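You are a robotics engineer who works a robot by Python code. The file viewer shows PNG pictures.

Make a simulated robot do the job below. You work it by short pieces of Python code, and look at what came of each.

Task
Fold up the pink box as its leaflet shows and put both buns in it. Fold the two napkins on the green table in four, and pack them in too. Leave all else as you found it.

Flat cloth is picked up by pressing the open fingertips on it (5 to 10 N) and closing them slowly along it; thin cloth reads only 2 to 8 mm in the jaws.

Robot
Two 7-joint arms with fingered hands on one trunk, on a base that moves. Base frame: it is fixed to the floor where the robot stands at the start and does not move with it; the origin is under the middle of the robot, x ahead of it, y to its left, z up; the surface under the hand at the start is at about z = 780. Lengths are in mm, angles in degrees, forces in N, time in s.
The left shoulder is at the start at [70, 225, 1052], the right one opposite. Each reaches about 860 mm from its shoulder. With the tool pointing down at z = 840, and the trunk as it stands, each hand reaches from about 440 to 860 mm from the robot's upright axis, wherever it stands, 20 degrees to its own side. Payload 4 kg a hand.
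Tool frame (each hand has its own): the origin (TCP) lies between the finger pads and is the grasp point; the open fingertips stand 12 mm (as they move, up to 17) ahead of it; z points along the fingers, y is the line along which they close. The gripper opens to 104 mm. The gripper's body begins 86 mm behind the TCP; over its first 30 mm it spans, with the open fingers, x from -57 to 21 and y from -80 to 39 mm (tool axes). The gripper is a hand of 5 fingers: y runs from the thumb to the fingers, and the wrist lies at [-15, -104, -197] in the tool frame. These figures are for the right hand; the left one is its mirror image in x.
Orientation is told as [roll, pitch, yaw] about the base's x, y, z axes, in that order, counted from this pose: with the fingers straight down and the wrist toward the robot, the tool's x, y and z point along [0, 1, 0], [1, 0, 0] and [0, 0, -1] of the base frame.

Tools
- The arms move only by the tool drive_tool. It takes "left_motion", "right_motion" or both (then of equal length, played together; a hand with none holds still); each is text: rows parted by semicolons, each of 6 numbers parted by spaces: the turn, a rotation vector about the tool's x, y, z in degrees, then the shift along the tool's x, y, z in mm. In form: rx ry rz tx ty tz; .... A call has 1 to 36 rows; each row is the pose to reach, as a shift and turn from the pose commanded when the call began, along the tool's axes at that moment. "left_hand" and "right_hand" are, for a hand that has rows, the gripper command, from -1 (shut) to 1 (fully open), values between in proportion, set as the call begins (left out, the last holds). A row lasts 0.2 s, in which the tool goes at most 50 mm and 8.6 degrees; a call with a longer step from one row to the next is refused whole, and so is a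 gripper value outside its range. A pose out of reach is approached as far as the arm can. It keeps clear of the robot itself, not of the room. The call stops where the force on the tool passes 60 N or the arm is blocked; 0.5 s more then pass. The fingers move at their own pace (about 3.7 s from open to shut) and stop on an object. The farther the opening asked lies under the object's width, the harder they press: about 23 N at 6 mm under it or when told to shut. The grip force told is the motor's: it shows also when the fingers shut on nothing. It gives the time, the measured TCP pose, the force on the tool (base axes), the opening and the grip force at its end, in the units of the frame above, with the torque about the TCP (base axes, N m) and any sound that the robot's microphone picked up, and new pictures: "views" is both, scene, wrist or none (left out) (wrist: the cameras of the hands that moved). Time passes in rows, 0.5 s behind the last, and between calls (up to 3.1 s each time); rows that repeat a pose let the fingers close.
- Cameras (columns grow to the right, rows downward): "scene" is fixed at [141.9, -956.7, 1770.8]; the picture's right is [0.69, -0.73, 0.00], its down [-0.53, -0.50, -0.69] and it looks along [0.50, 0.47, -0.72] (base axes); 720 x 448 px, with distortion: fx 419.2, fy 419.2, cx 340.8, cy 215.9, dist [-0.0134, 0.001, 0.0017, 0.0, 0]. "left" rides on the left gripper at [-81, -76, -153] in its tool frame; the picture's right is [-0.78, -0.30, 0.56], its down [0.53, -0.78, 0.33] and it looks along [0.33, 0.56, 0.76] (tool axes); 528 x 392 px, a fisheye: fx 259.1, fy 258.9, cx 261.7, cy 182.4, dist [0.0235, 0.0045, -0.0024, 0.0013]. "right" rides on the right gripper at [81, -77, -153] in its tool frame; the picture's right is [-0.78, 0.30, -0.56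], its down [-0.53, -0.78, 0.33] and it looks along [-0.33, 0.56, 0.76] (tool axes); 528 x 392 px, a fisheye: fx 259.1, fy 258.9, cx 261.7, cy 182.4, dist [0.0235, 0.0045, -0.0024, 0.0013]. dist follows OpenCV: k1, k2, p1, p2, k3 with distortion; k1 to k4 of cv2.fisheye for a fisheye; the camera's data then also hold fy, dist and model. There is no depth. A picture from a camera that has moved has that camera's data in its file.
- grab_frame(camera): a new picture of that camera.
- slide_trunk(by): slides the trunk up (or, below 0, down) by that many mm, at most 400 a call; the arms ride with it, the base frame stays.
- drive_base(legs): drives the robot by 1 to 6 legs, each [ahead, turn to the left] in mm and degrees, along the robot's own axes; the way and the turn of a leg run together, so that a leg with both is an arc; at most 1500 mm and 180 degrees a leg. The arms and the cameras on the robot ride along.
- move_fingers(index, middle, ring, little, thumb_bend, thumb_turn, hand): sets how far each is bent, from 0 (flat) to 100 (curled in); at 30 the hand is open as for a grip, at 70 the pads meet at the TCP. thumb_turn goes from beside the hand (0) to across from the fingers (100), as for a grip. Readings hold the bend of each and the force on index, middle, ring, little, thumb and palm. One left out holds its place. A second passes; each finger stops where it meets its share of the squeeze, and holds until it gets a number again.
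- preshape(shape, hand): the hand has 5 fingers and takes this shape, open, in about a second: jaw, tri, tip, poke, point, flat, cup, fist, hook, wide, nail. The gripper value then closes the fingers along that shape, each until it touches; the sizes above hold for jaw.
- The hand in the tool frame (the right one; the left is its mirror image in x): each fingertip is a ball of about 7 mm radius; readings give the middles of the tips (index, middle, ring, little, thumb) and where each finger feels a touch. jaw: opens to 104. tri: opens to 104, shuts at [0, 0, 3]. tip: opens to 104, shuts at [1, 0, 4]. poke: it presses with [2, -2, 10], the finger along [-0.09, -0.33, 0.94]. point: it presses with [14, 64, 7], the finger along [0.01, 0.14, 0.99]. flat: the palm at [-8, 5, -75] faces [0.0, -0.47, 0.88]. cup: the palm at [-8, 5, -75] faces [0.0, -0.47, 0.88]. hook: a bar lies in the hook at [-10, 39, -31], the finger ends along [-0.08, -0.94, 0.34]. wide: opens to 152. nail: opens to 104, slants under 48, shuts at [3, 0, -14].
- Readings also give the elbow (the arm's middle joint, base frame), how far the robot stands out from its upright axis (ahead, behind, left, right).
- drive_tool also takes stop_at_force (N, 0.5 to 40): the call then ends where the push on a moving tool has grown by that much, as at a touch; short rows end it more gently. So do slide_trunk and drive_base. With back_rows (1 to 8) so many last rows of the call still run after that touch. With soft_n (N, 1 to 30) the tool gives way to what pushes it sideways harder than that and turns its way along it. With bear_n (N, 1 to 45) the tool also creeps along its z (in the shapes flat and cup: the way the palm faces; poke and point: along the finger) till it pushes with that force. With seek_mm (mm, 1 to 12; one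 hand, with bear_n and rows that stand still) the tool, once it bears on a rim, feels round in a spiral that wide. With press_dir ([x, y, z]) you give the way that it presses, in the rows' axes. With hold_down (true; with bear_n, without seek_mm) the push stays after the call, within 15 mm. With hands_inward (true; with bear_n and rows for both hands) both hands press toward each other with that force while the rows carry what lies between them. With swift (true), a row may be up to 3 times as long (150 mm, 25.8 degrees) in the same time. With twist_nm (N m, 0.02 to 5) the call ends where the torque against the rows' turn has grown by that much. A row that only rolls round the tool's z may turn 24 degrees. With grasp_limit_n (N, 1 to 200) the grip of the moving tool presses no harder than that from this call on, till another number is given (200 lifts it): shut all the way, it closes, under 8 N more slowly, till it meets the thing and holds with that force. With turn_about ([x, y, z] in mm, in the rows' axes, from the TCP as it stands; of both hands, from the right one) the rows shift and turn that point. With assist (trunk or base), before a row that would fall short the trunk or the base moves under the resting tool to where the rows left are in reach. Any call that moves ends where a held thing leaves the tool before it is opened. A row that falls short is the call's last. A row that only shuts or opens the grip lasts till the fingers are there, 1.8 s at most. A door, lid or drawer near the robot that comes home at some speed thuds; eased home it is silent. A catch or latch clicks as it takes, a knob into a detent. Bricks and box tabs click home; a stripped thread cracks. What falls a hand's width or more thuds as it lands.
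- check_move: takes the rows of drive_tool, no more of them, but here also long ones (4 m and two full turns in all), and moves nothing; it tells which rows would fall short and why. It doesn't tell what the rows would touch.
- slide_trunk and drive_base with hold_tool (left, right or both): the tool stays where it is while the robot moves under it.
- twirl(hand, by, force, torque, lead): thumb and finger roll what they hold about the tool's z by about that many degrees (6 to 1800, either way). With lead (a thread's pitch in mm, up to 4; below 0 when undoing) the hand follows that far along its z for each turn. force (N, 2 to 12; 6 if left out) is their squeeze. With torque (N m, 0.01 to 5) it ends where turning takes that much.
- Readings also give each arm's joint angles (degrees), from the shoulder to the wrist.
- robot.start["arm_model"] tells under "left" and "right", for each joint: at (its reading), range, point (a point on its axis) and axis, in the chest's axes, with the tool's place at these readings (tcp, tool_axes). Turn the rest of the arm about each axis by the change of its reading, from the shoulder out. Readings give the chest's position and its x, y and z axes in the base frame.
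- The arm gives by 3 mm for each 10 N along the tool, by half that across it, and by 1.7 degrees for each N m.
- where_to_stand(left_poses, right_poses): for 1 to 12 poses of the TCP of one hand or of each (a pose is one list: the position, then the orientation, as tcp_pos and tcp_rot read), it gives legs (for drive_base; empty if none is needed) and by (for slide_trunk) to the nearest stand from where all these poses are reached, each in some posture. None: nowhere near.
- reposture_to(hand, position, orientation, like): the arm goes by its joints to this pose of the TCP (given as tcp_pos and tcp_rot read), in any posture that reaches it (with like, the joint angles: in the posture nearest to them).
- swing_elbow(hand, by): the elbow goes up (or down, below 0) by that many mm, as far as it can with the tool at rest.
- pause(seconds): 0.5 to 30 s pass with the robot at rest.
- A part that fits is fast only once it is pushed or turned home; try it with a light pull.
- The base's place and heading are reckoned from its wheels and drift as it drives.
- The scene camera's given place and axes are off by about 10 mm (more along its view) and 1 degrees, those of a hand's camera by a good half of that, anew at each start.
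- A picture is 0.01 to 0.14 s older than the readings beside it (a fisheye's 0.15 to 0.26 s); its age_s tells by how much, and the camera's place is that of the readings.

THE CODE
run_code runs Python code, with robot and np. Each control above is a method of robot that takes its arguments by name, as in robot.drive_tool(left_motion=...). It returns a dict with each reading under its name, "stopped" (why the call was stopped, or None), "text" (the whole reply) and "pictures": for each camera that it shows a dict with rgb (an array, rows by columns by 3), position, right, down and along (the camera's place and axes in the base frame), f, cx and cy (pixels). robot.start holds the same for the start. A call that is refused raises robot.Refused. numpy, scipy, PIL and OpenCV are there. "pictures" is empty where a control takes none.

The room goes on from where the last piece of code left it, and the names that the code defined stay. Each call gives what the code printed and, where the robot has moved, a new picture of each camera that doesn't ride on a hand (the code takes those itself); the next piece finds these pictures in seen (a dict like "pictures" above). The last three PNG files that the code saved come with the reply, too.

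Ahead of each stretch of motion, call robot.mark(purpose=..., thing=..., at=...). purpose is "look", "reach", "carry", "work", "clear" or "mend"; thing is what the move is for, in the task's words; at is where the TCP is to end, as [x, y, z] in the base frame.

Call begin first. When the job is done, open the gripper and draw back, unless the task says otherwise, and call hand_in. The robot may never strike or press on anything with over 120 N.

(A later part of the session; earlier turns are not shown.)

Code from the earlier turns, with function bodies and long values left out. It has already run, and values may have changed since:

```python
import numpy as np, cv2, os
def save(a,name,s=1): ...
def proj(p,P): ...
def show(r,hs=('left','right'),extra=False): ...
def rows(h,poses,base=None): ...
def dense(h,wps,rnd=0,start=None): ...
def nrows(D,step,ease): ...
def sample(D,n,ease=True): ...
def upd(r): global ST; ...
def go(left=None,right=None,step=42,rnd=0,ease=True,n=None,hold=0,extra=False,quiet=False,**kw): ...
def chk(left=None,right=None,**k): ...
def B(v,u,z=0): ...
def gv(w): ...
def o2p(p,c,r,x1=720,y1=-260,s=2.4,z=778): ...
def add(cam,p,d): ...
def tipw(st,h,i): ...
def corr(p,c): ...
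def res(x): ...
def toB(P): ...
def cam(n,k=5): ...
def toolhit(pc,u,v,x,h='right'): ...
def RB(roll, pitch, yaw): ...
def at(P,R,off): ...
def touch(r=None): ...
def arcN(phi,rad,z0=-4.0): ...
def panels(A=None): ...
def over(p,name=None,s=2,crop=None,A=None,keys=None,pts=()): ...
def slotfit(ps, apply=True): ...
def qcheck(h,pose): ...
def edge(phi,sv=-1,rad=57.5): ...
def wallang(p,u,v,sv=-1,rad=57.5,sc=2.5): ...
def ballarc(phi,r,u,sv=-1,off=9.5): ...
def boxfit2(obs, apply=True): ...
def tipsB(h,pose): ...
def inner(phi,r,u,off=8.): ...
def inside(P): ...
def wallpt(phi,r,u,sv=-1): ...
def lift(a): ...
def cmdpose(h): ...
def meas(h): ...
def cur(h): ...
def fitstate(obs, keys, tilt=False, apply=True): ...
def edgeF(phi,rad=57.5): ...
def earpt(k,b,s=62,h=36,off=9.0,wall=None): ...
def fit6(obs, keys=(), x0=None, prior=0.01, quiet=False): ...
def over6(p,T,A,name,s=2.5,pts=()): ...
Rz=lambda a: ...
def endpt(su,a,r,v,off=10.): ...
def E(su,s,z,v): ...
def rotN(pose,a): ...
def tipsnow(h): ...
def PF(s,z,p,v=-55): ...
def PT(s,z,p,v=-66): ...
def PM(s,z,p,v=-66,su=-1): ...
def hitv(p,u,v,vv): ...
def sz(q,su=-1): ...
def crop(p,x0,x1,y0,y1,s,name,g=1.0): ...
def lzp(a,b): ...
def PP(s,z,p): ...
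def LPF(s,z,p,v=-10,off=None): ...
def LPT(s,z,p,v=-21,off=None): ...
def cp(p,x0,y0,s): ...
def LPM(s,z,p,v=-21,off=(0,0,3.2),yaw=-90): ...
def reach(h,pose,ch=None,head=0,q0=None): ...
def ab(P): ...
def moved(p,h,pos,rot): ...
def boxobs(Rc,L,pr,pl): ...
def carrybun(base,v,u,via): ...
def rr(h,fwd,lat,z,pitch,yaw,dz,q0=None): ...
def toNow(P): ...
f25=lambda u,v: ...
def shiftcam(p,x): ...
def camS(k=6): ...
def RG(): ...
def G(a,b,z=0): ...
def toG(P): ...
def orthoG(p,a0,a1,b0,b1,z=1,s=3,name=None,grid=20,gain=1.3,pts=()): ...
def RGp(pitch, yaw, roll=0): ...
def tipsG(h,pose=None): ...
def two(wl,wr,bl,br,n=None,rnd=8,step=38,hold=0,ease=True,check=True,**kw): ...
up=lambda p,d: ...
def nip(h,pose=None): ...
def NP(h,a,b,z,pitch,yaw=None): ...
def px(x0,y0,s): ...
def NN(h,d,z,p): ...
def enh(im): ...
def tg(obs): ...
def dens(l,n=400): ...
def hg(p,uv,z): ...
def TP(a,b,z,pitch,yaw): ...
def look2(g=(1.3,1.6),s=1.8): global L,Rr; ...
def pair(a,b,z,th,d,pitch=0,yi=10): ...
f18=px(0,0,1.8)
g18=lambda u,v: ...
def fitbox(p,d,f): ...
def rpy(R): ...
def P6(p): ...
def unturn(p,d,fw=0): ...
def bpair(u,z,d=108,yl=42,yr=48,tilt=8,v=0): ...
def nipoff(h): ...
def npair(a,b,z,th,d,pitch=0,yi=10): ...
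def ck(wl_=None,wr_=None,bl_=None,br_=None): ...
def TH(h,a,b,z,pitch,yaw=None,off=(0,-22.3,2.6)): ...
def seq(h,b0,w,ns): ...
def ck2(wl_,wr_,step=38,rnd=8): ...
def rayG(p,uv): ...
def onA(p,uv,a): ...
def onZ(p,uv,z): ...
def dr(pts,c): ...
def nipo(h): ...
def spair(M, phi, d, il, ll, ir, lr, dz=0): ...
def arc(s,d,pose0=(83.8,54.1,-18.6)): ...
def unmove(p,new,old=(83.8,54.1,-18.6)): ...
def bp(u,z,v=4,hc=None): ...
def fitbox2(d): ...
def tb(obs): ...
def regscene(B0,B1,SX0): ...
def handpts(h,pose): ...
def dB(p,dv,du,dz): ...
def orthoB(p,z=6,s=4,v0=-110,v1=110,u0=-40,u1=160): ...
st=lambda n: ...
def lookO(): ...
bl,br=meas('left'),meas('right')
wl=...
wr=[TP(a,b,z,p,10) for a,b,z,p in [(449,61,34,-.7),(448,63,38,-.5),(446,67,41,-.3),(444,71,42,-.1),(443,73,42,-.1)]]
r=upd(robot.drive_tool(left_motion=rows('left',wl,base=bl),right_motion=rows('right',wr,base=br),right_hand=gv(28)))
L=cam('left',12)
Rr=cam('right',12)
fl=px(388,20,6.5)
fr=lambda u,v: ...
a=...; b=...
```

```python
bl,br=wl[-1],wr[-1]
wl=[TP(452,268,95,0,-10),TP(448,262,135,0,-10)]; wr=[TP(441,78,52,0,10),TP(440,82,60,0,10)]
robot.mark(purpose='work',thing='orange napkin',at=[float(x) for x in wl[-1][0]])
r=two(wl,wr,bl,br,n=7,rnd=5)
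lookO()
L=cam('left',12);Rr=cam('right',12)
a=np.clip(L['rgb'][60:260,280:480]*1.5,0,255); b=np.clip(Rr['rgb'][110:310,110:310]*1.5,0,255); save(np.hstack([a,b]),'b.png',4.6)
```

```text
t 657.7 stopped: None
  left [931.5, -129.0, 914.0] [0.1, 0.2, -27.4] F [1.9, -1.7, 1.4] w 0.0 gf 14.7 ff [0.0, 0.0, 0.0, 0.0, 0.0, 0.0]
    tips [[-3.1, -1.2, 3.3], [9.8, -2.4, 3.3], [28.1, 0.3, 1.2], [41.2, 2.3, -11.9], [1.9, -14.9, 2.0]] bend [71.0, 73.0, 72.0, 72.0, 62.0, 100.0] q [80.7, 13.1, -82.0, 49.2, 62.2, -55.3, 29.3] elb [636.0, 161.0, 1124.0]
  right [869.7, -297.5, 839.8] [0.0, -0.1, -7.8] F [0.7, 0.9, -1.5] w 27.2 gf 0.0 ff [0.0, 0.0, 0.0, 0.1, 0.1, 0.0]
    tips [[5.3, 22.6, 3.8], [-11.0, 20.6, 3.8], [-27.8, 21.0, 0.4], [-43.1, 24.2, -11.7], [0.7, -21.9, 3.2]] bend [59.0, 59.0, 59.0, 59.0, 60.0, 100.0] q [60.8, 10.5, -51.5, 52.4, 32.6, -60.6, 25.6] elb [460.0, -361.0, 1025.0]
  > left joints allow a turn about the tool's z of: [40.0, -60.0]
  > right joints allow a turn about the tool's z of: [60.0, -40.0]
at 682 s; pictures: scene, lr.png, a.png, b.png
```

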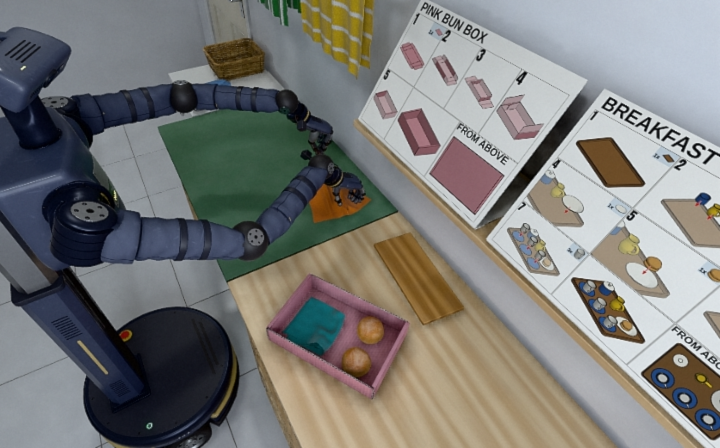

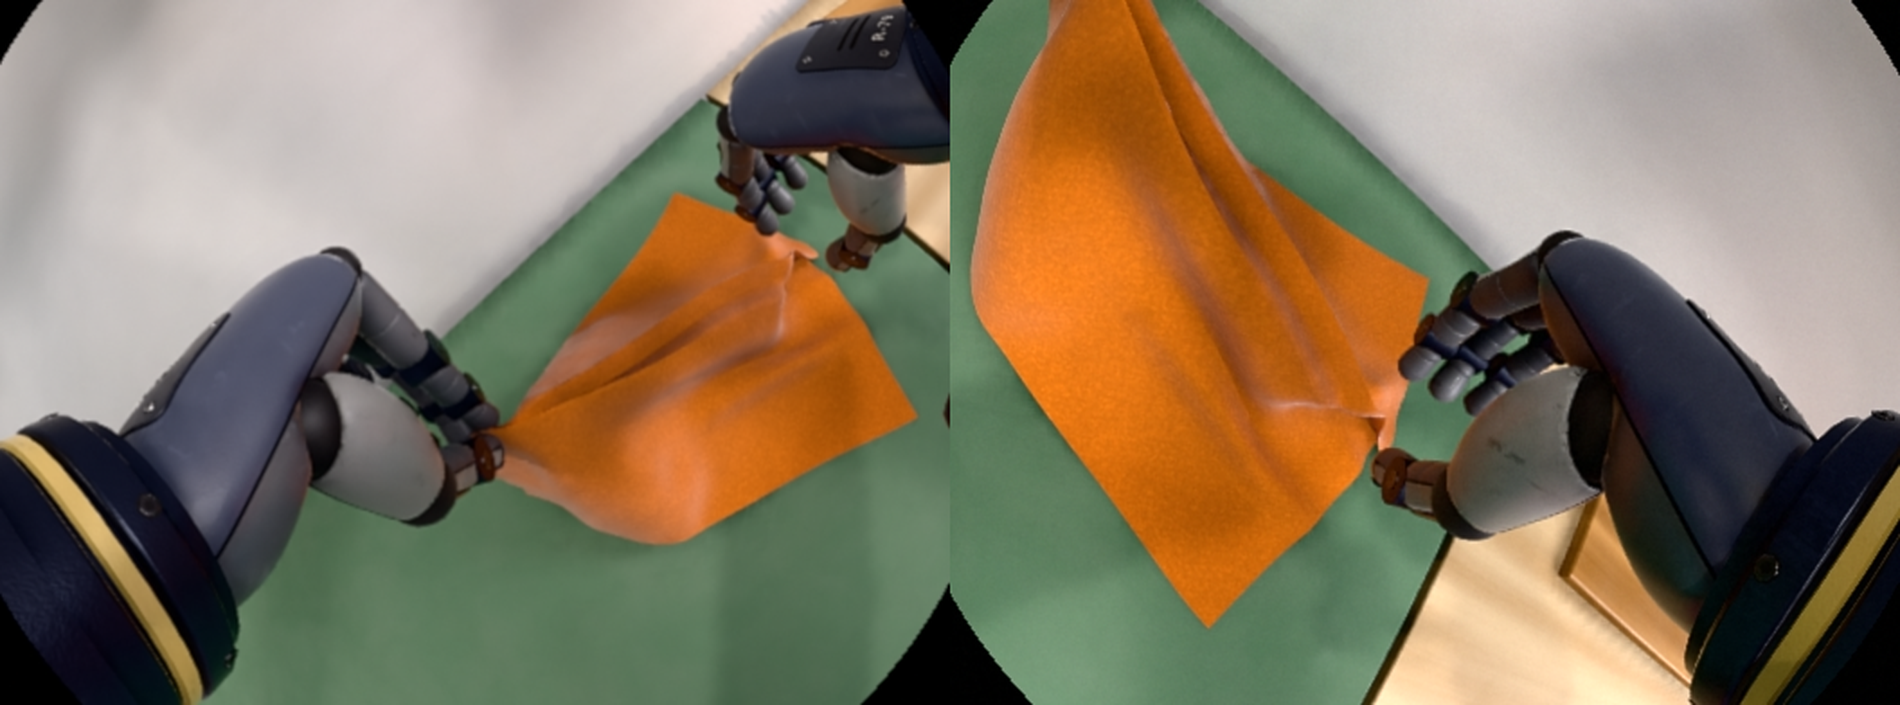

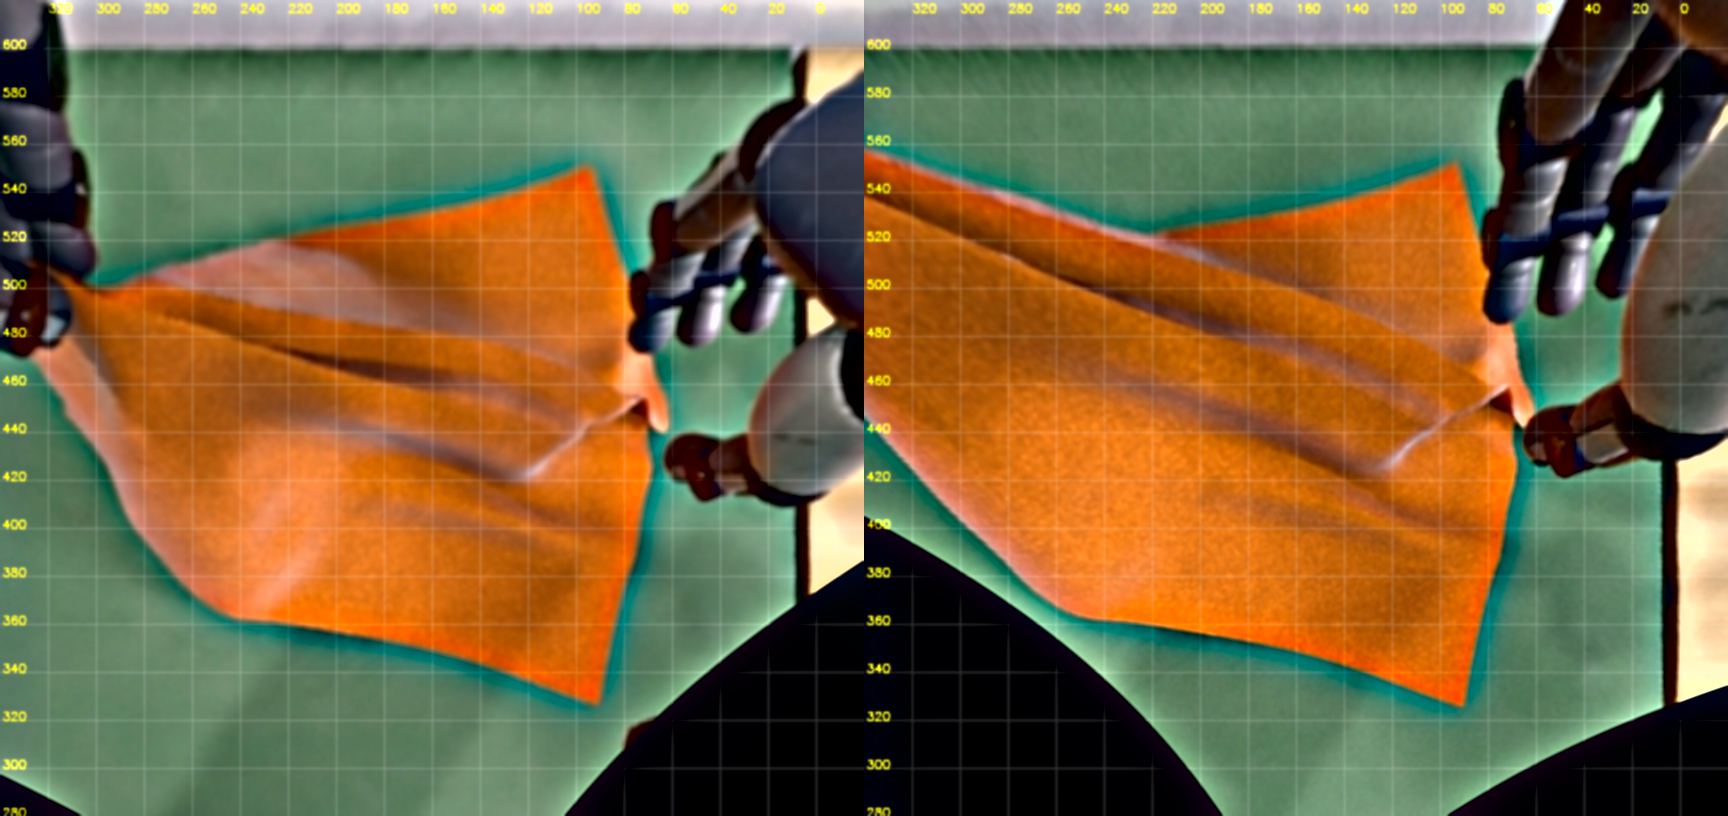

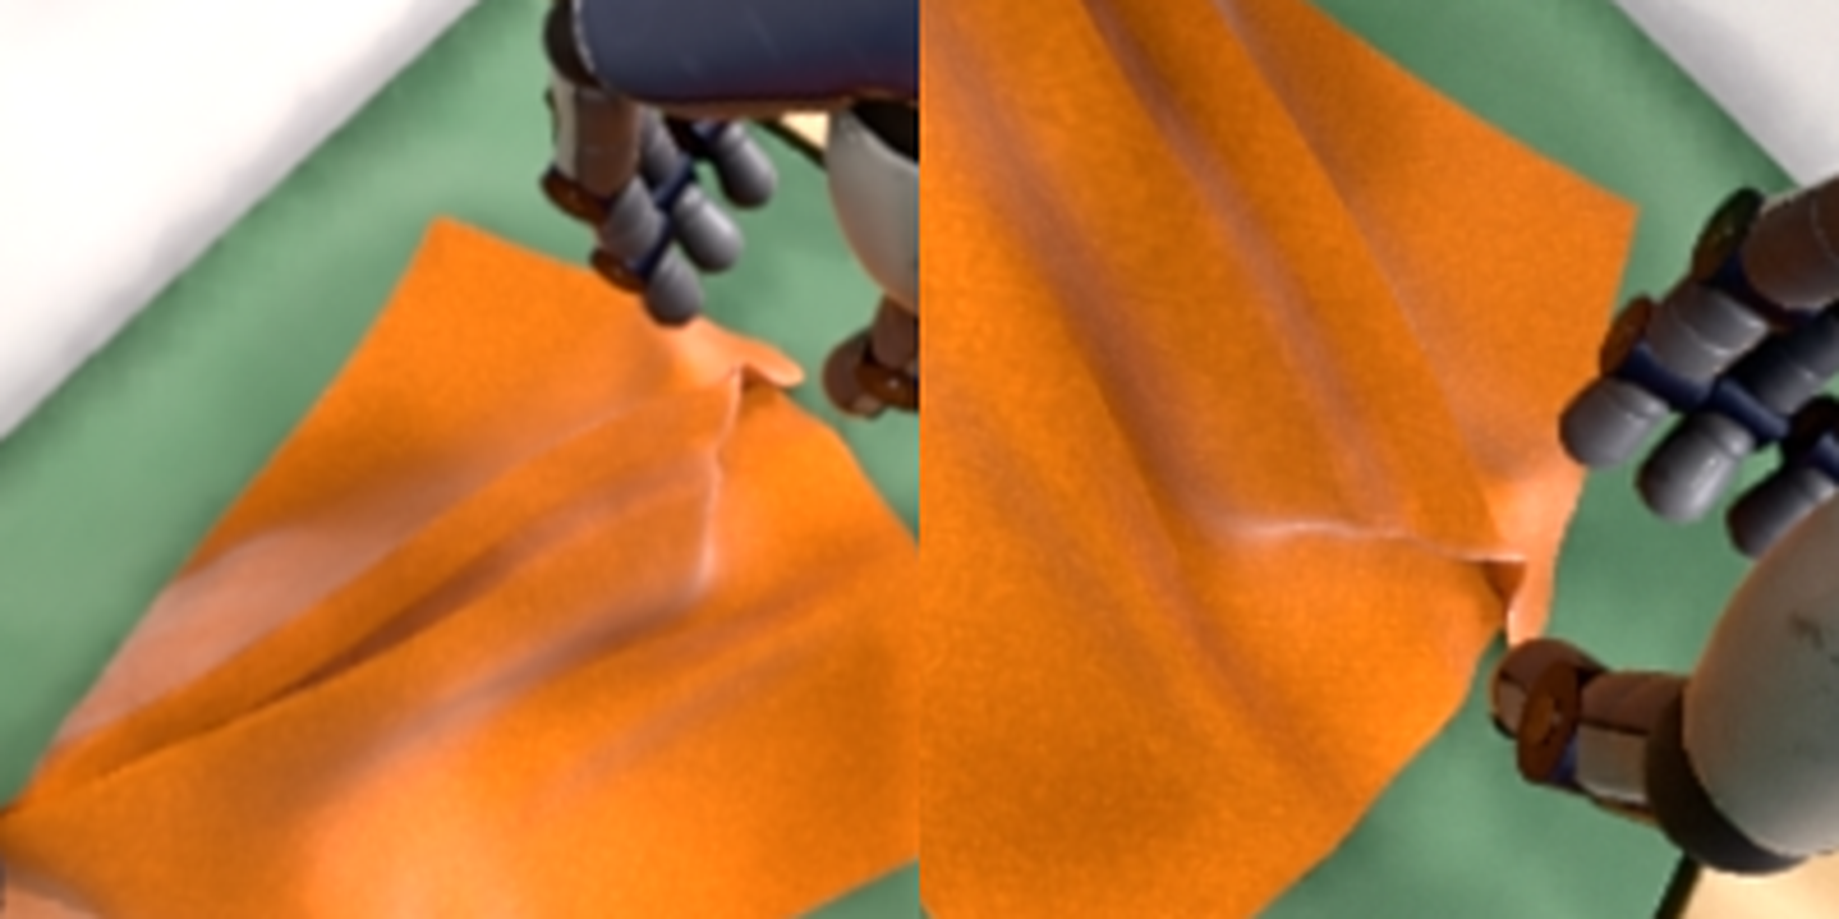

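```python
fl=px(280,60,4.6); fr=lambda u,v:px(110,110,4.6)(u-920,v)
for a,b in [((742,368),(1525,560)),((718,455),(1410,537)),((712,520),(1320,525)),((703,590),(1240,533)),((800,378),(1522,650)),((440,216),(1637,210)),((835,432),(1470,680))]:
    print(tg([(L,*fl(*a)),(Rr,*fr(*b))]))
print(tg([(L,*f18(917,415)),(Rr,*g18(1209,628))]))
```

```text
(array([445.9,  82.2,  28.4]), array([0.8, 0.8]))
(array([436.2, 101.6,  25.8]), array([0.9, 0.9]))
(array([424. , 116.8,  34.5]), array([0.6, 0.6]))
(array([417.5, 125.7,  22.7]), array([1.7, 1.7]))
(array([438.4,  67.7,  12.9]), array([0.6, 0.6]))
(array([548.7,  94.2,   5.2]), array([0.2, 0.2]))
(array([416.1,  84.9,  42.5]), array([0.7, 0.7]))
(array([328. ,  92.8,  10.1]), array([0.8, 0.8]))
at 682 s; pictures: none, as the robot has not moved
```

```python
br=wr[-1]
w=[TP(439,93,45,-.1,18),TP(439,95,15,-.1,20)]
robot.mark(purpose='reach',thing='orange napkin',at=[float(x) for x in w[-1][0]])
wr=sample(dense('right',w,4,start=br),6)
r=upd(robot.drive_tool(right_motion=rows('right',wr,base=br))); show(r,('right',),extra=True)
print(toG(meas('right')[0]).round(1),tipsG('right').tolist())
L=cam('left',2);Rr=cam('right',2)
a=np.clip(L['rgb'][60:260,280:480]*1.5,0,255); b=np.clip(Rr['rgb'][110:310,110:310]*1.5,0,255); save(np.hstack([a,b]),'b.png',4.6)
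```

```text
t 683.8 stopped: None
  right [872.6, -285.2, 795.3] [-0.1, 0.1, 2.5] F [0.7, 1.1, -0.2] w 27.2 gf 0.1 ff [0.1, 0.0, 0.0, 0.0, 0.0, 0.1]
    tips [[5.3, 22.6, 3.8], [-11.0, 20.6, 3.8], [-27.8, 21.0, 0.4], [-43.1, 24.2, -11.7], [0.7, -21.9, 3.2]] bend [59.0, 59.0, 59.0, 59.0, 60.0, 100.0] q [59.4, 7.7, -51.3, 43.5, 39.6, -51.6, 9.8] elb [462.0, -345.0, 1017.0]
  > right joints allow a turn about the tool's z of: [60.0, -30.0]
[438.6  95.1  16.3] [[458.0, 107.8, 12.5], [461.7, 91.8, 12.5], [467.9, 76.1, 15.9], [476.1, 62.9, 28.0], [417.8, 88.3, 13.1]]
at 687 s; pictures: scene, b.png
```

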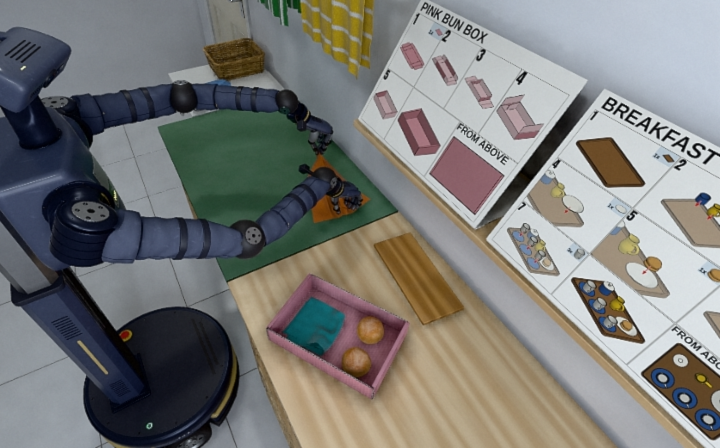

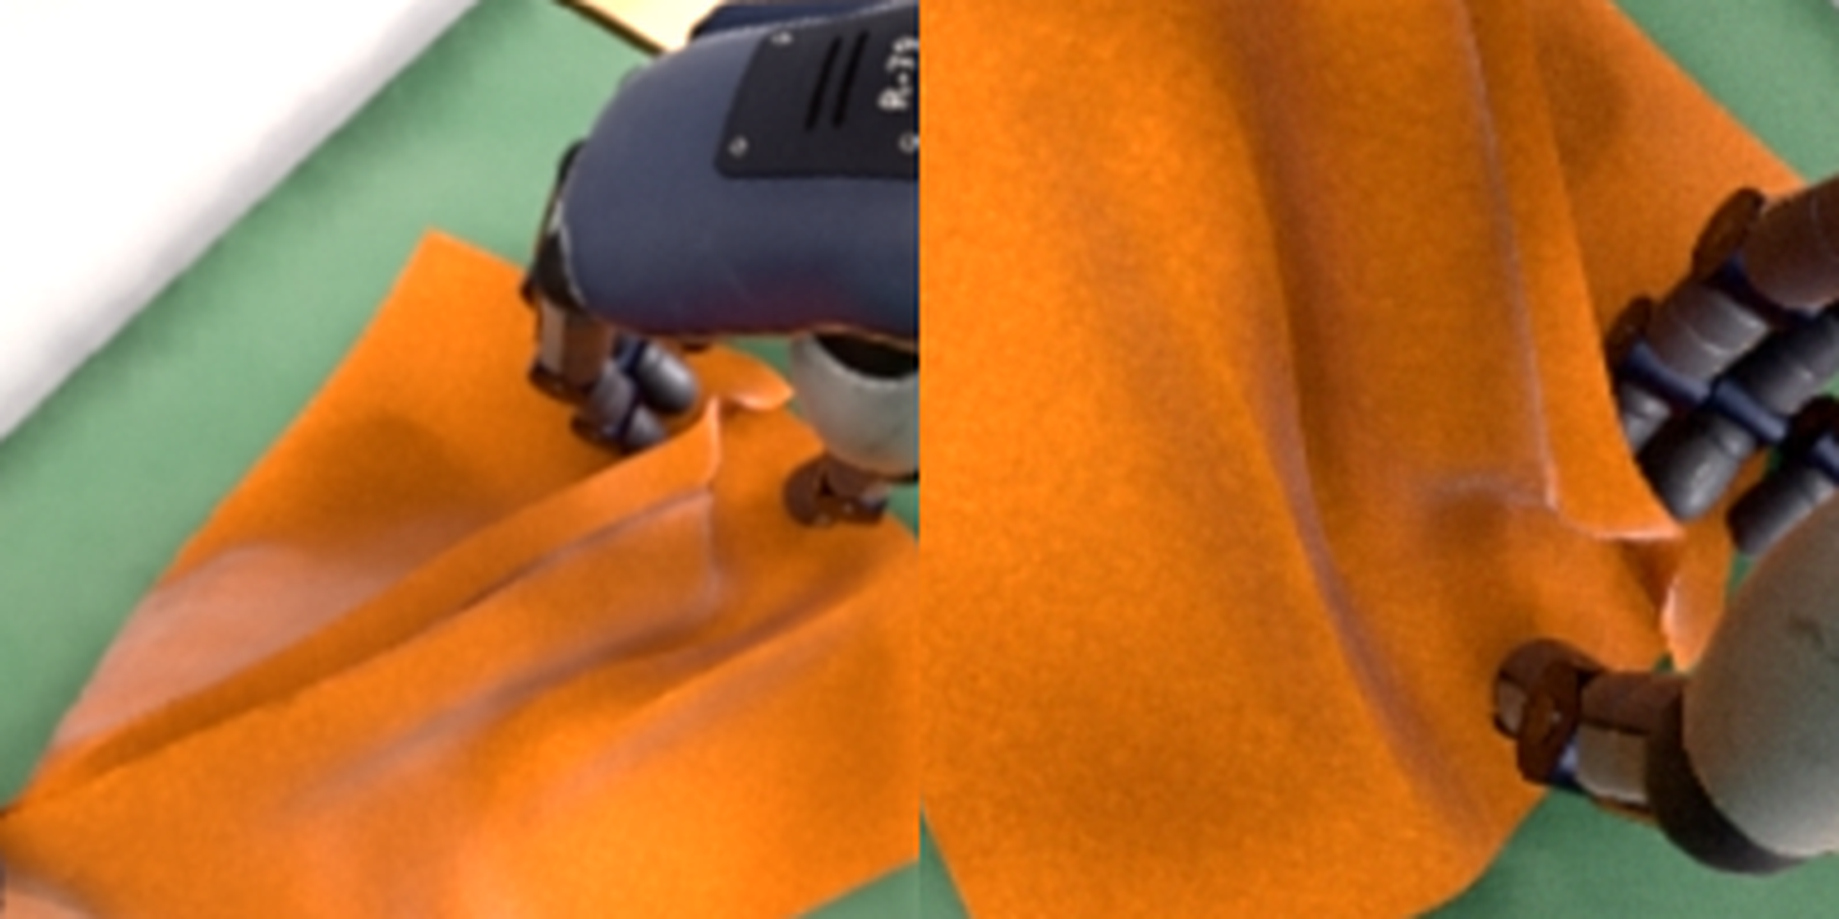

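```python
br=wr[-1]
wr=[TP(439+5*t*.94,95+5*t*.34,13.6,-.4,20) for t in (.1,.3,.55,.8,1,1)]
robot.mark(purpose='work',thing='orange napkin',at=[float(x) for x in wr[-1][0]])
r=upd(robot.drive_tool(right_motion=rows('right',wr,base=br),right_hand=-1,grasp_limit_n=15)); show(r,('right',),extra=True)
print(toG(meas('right')[0]).round(1),tipsG('right').tolist())
L=cam('left',2);Rr=cam('right',2)
a=np.clip(L['rgb'][60:260,280:480]*1.5,0,255); b=np.clip(Rr['rgb'][110:310,110:310]*1.5,0,255); save(np.hstack([a,b]),'b.png',4.6)
```

```text
t 689.0 stopped: None
  right [877.5, -284.4, 794.4] [-0.2, -0.4, 2.5] F [-1.6, -0.3, 1.5] w 0.0 gf 15.2 ff [0.1, 0.0, 0.0, 0.0, 0.1, 0.0]
    tips [[6.7, 3.4, 3.4], [-10.7, 3.6, 4.9], [-28.0, -0.4, 0.5], [-42.0, 1.9, -12.6], [-0.1, -11.1, 5.0]] bend [69.0, 70.0, 72.0, 72.0, 70.0, 100.0] q [60.0, 6.7, -51.1, 41.2, 39.7, -50.3, 9.0] elb [465.0, -340.0, 1019.0]
  > right joints allow a turn about the tool's z of: [50.0, -20.0]
[443.1  97.3  15.4] [[444.0, 104.8, 12.0], [450.1, 88.5, 10.6], [452.3, 70.9, 15.0], [459.1, 58.5, 28.2], [432.7, 93.4, 10.3]]
at 692 s; pictures: scene, b.png
```

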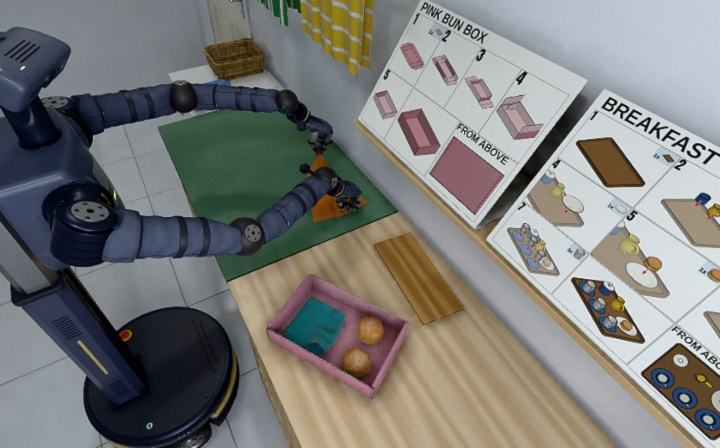

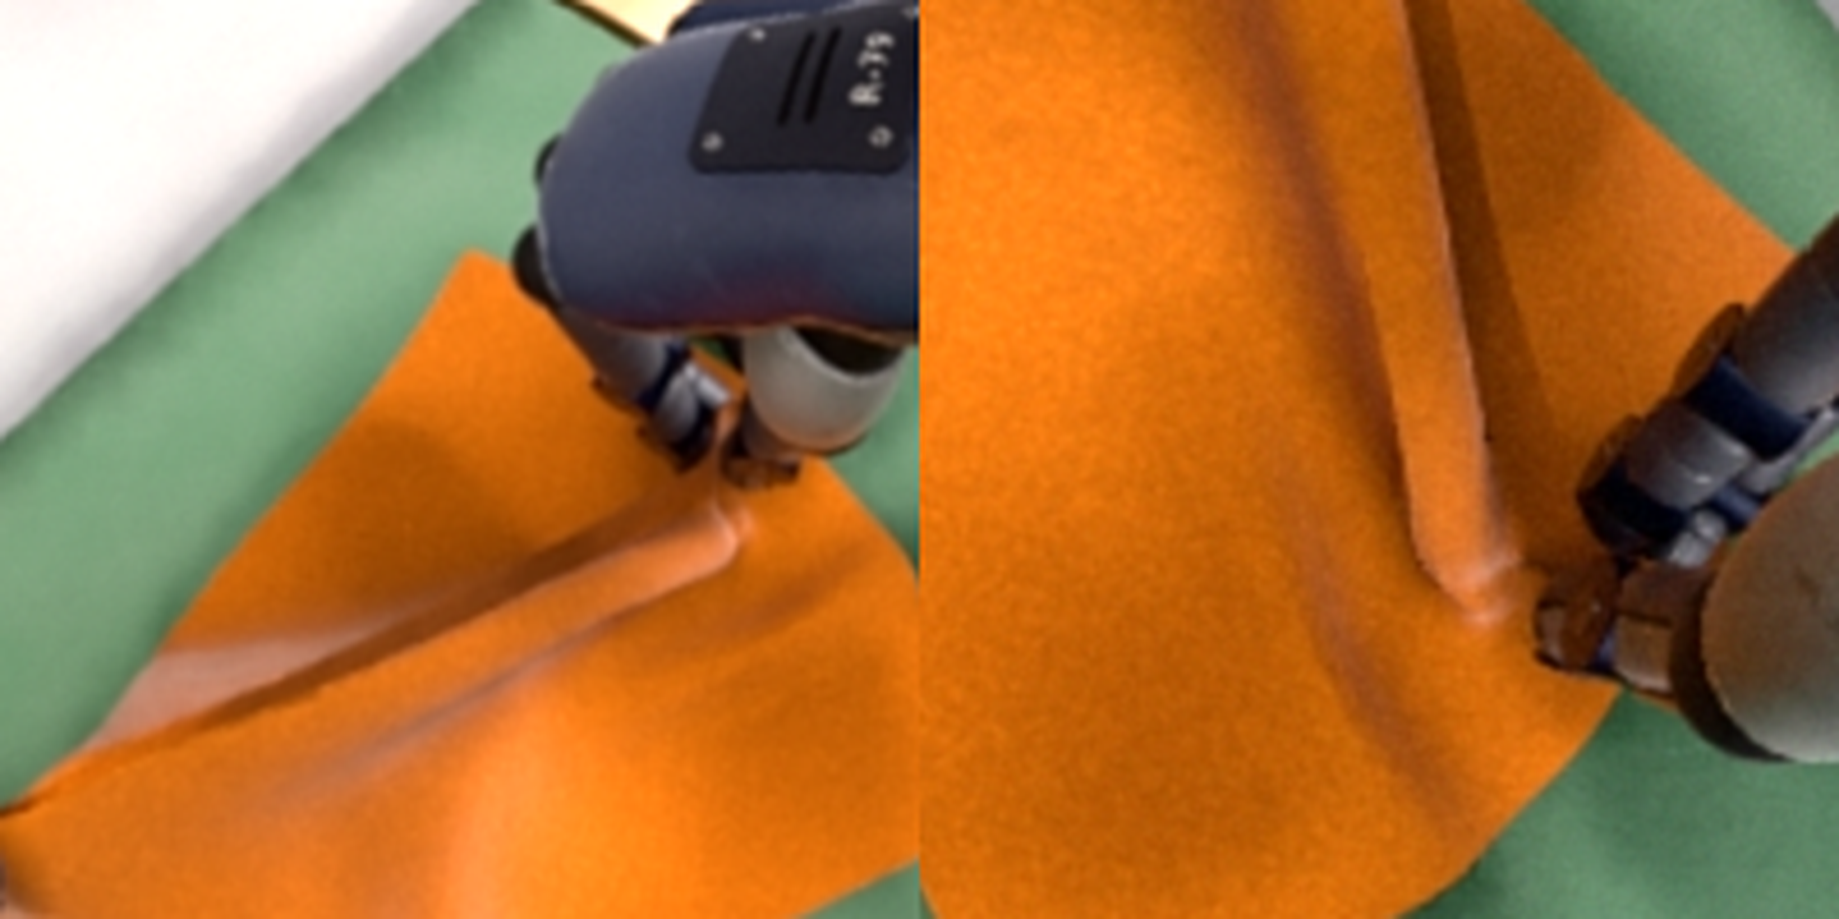

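```python
bl,br=wl[-1],wr[-1]
wl=[TP(448,263,142,0,-10),TP(446,266,155,0,-10),TP(440,268,165,0,-10)]
wr=[TP(443,91,50,0,19),TP(441,73,112,0,15),TP(436,63,165,0,12)]
robot.mark(purpose='work',thing='orange napkin',at=[float(x) for x in wr[-1][0]])
r=two(wl,wr,bl,br,n=10,rnd=5)
def look1(k=2,g=(1.1,1.3)):
    global L,Rr
    L=cam('left',k); Rr=cam('right',k)
    save(np.hstack([np.clip(L['rgb']*g[0],0,255),np.clip(Rr['rgb']*g[1],0,255)]),'lr.png',1.8)
look1()
```

```text
t 695.1 stopped: None
  left [925.8, -120.8, 944.0] [0.1, 0.1, -27.4] F [0.1, -3.1, 0.3] w 0.0 gf 15.1 ff [0.1, 0.0, 0.0, 0.0, 0.0, 0.0]
    tips [[-3.1, -1.2, 3.3], [9.8, -2.4, 3.3], [28.1, 0.3, 1.2], [41.2, 2.3, -11.9], [1.9, -14.9, 2.0]] bend [71.0, 72.0, 72.0, 72.0, 62.0, 100.0] q [82.8, 16.0, -80.9, 54.4, 62.4, -58.9, 30.7] elb [639.0, 177.0, 1136.0]
  right [859.9, -314.6, 944.8] [0.2, 0.1, -5.5] F [0.9, 1.5, -3.0] w 0.0 gf 14.5 ff [0.1, 0.1, 0.0, 0.0, 0.0, 0.1]
    tips [[1.7, 4.4, 4.3], [-10.9, 5.2, 4.8], [-28.0, -0.4, 0.5], [-42.4, -0.3, -12.2], [-3.0, -9.3, 4.1]] bend [68.0, 70.0, 72.0, 72.0, 70.0, 100.0] q [67.5, 15.3, -48.5, 61.5, 39.0, -72.7, 22.3] elb [463.0, -391.0, 1062.0]
  > left joints allow a turn about the tool's z of: [40.0, -60.0]
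  > right joints allow a turn about the tool's z of: [70.0, -50.0]
at 696 s; pictures: scene, lr.png
```

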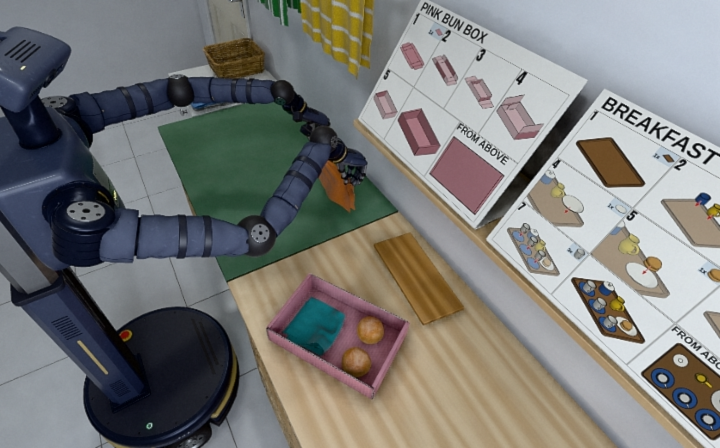

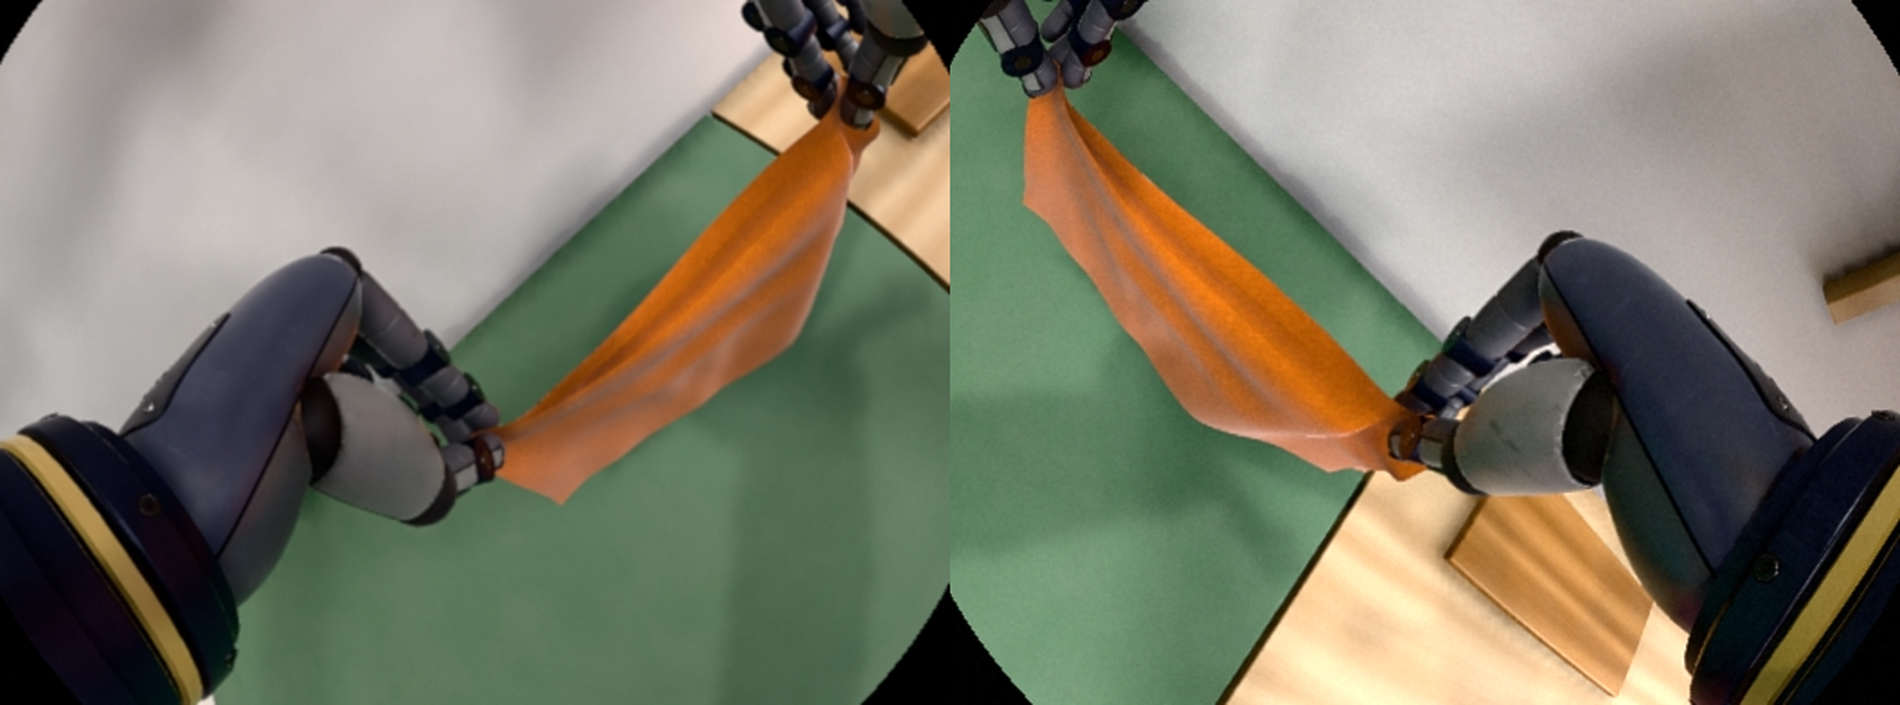

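```python
NO={'left':nipo('left'),'right':nipo('right')}; print(NO,nip('left'),nip('right'))
print(tg([(L,*f18(562,503)),(Rr,*g18(1024,203))]))
S=camS(4)
c=proj(S,G(438,60,100)); x0,y0=int(c[0])-45,int(c[1])-45
crop(S,x0,x0+90,y0,y0+90,10,'c.png',1.4); fS=px(x0,y0,10)
for q in [(438,60,161),(438,40,100),(438,40,60),(438,40,30)]: print(q,((proj(S,G(*q))-[x0,y0]+.5)*10).round())
a=np.clip(L['rgb'][20:220,400:528]*1.5,0,255); b=np.clip(Rr['rgb'][130:330,150:290]*1.5,0,255); save(np.hstack([a,b]),'b.png',5)
```

```text
{'left': array([ 1.98, -8.29,  2.65]), 'right': array([-3.17, -2.29,  4.3 ])} [432.2 271.3 162.4] [433.7  59.7 161.5]
(array([415.1, 293.5,  53.5]), array([0.1, 0.1]))
(438, 60, 161) [466. 315.]
(438, 40, 100) [495. 500.]
(438, 40, 60) [491. 592.]
(438, 40, 30) [489. 659.]
at 696 s; pictures: c.png, b.png
```

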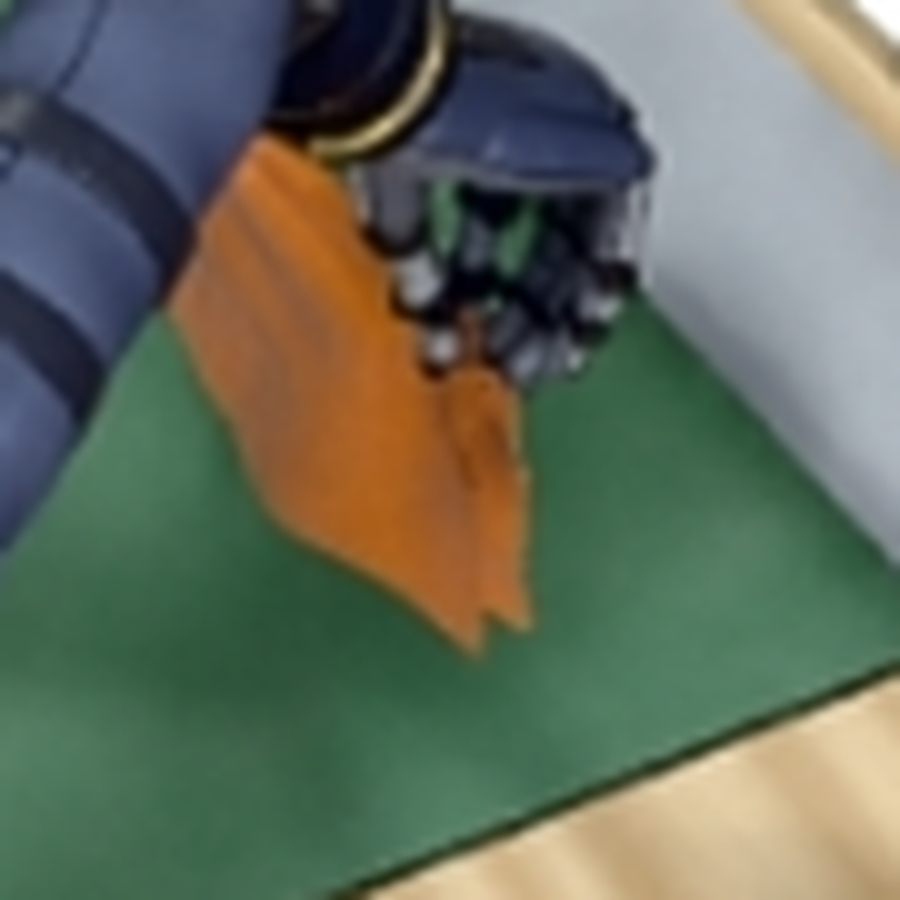

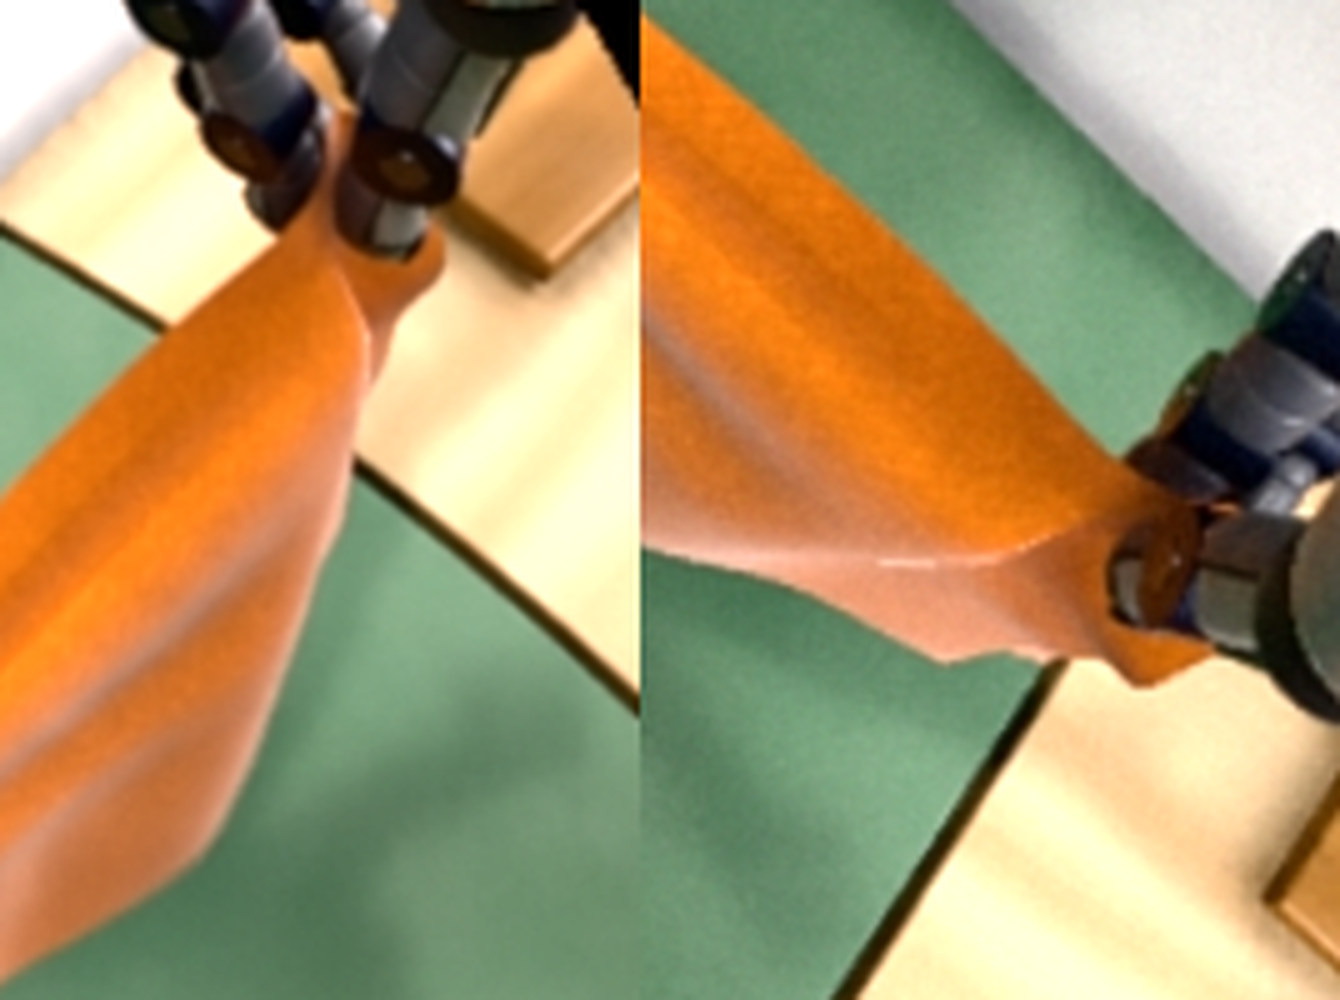

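```python
robot.mark(purpose='carry',thing='orange napkin',at=[float(x) for x in G(-20,268,160)])
r=upd(robot.drive_base(legs=[[-114,0]])); show(r); RP=r['robot x, y, heading']; print(RP,toG([RP[0],RP[1],0]),nip('left'),nip('right'))
bl,br=meas('left'),meas('right')
P=[npair(150,164,165,0,211,0),npair(-22,163,150,0,211,3)]
wl=[p[0] for p in P]; wr=[p[1] for p in P]
P2=[npair(a,163,z,0,211,p) for a,z,p in [(-22,75,3),(-12,55,4),(12,40,6),(40,29,9),(65,21,12)]]
print(ck(wl+[p[0] for p in P2],wr+[p[1] for p in P2]))
```

```text
t 697.9 stopped: None
  left [819.5, -92.4, 941.8] [0.0, 0.3, -27.6] F [-0.3, -2.5, 0.6] w 0.0 gf 15.0 ff [0.0, 0.0, 0.0, 0.0, 0.0, 0.0]
  right [753.1, -285.7, 942.5] [0.2, 0.2, -5.6] F [0.6, 0.3, -1.4] w 0.0 gf 14.6 ff [0.1, 0.0, 0.0, 0.0, 0.0, 0.1]
[75.1, 25.1, -15.7] [-415.25718641  151.51347647 -779.        ] [322.2 266.5 160.2] [323.2  55.2 159.2]
every row is in reach
at 699 s; pictures: scene
```

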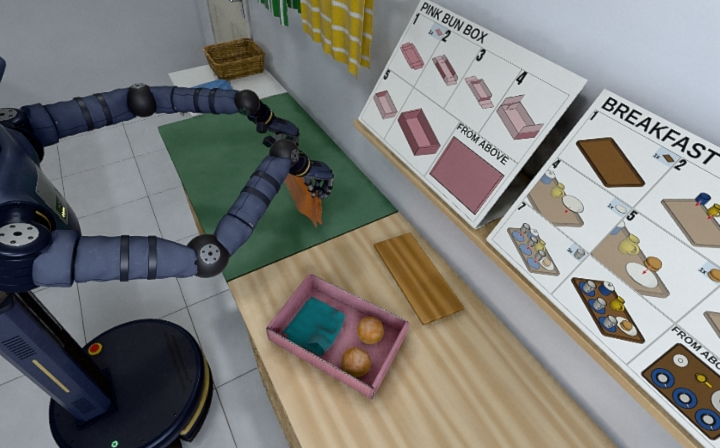

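```python
P=[npair(150,163,160,0,211,0),npair(-22,163,150,0,211,3)]
wl=[p[0] for p in P]; wr=[p[1] for p in P]
r=two(wl,wr,bl,br,rnd=10,step=32)
print(nip('left'),nip('right'))
look1()
```

```text
t 706.3 stopped: None
  left [489.7, 13.4, 932.0] [-0.3, 2.8, -27.5] F [0.8, -3.4, 1.3] w 0.0 gf 14.7 ff [0.0, 0.1, 0.1, 0.0, 0.0, 0.0]
    tips [[-3.1, -1.2, 3.3], [9.8, -2.4, 3.3], [28.1, 0.3, 1.2], [41.2, 2.3, -11.9], [1.9, -14.9, 2.0]] bend [71.0, 72.0, 72.0, 72.0, 62.0, 100.0] q [76.9, 45.2, -86.1, 139.0, 46.2, -87.8, 81.2] elb [495.0, 371.0, 1119.0]
  right [423.0, -179.6, 934.5] [0.6, 2.7, -7.6] F [0.9, 2.2, -1.2] w 0.0 gf 14.9 ff [0.0, 0.0, 0.0, 0.0, 0.0, 0.0]
    tips [[1.7, 4.4, 4.3], [-10.9, 5.2, 4.8], [-28.0, -0.4, 0.5], [-42.4, -0.3, -12.2], [-3.0, -9.3, 4.1]] bend [68.0, 70.0, 72.0, 72.0, 70.0, 100.0] q [48.0, 37.6, -56.7, 141.7, 36.2, -107.4, 68.1] elb [232.0, -447.0, 1000.0]
  > left joints allow a turn about the tool's z of: [250.0, -80.0]
  > right joints allow a turn about the tool's z of: [80.0, -250.0]
[-24.2 268.3 150.7] [-23.9  57.3 151.3]
at 707 s; pictures: scene, lr.png
```

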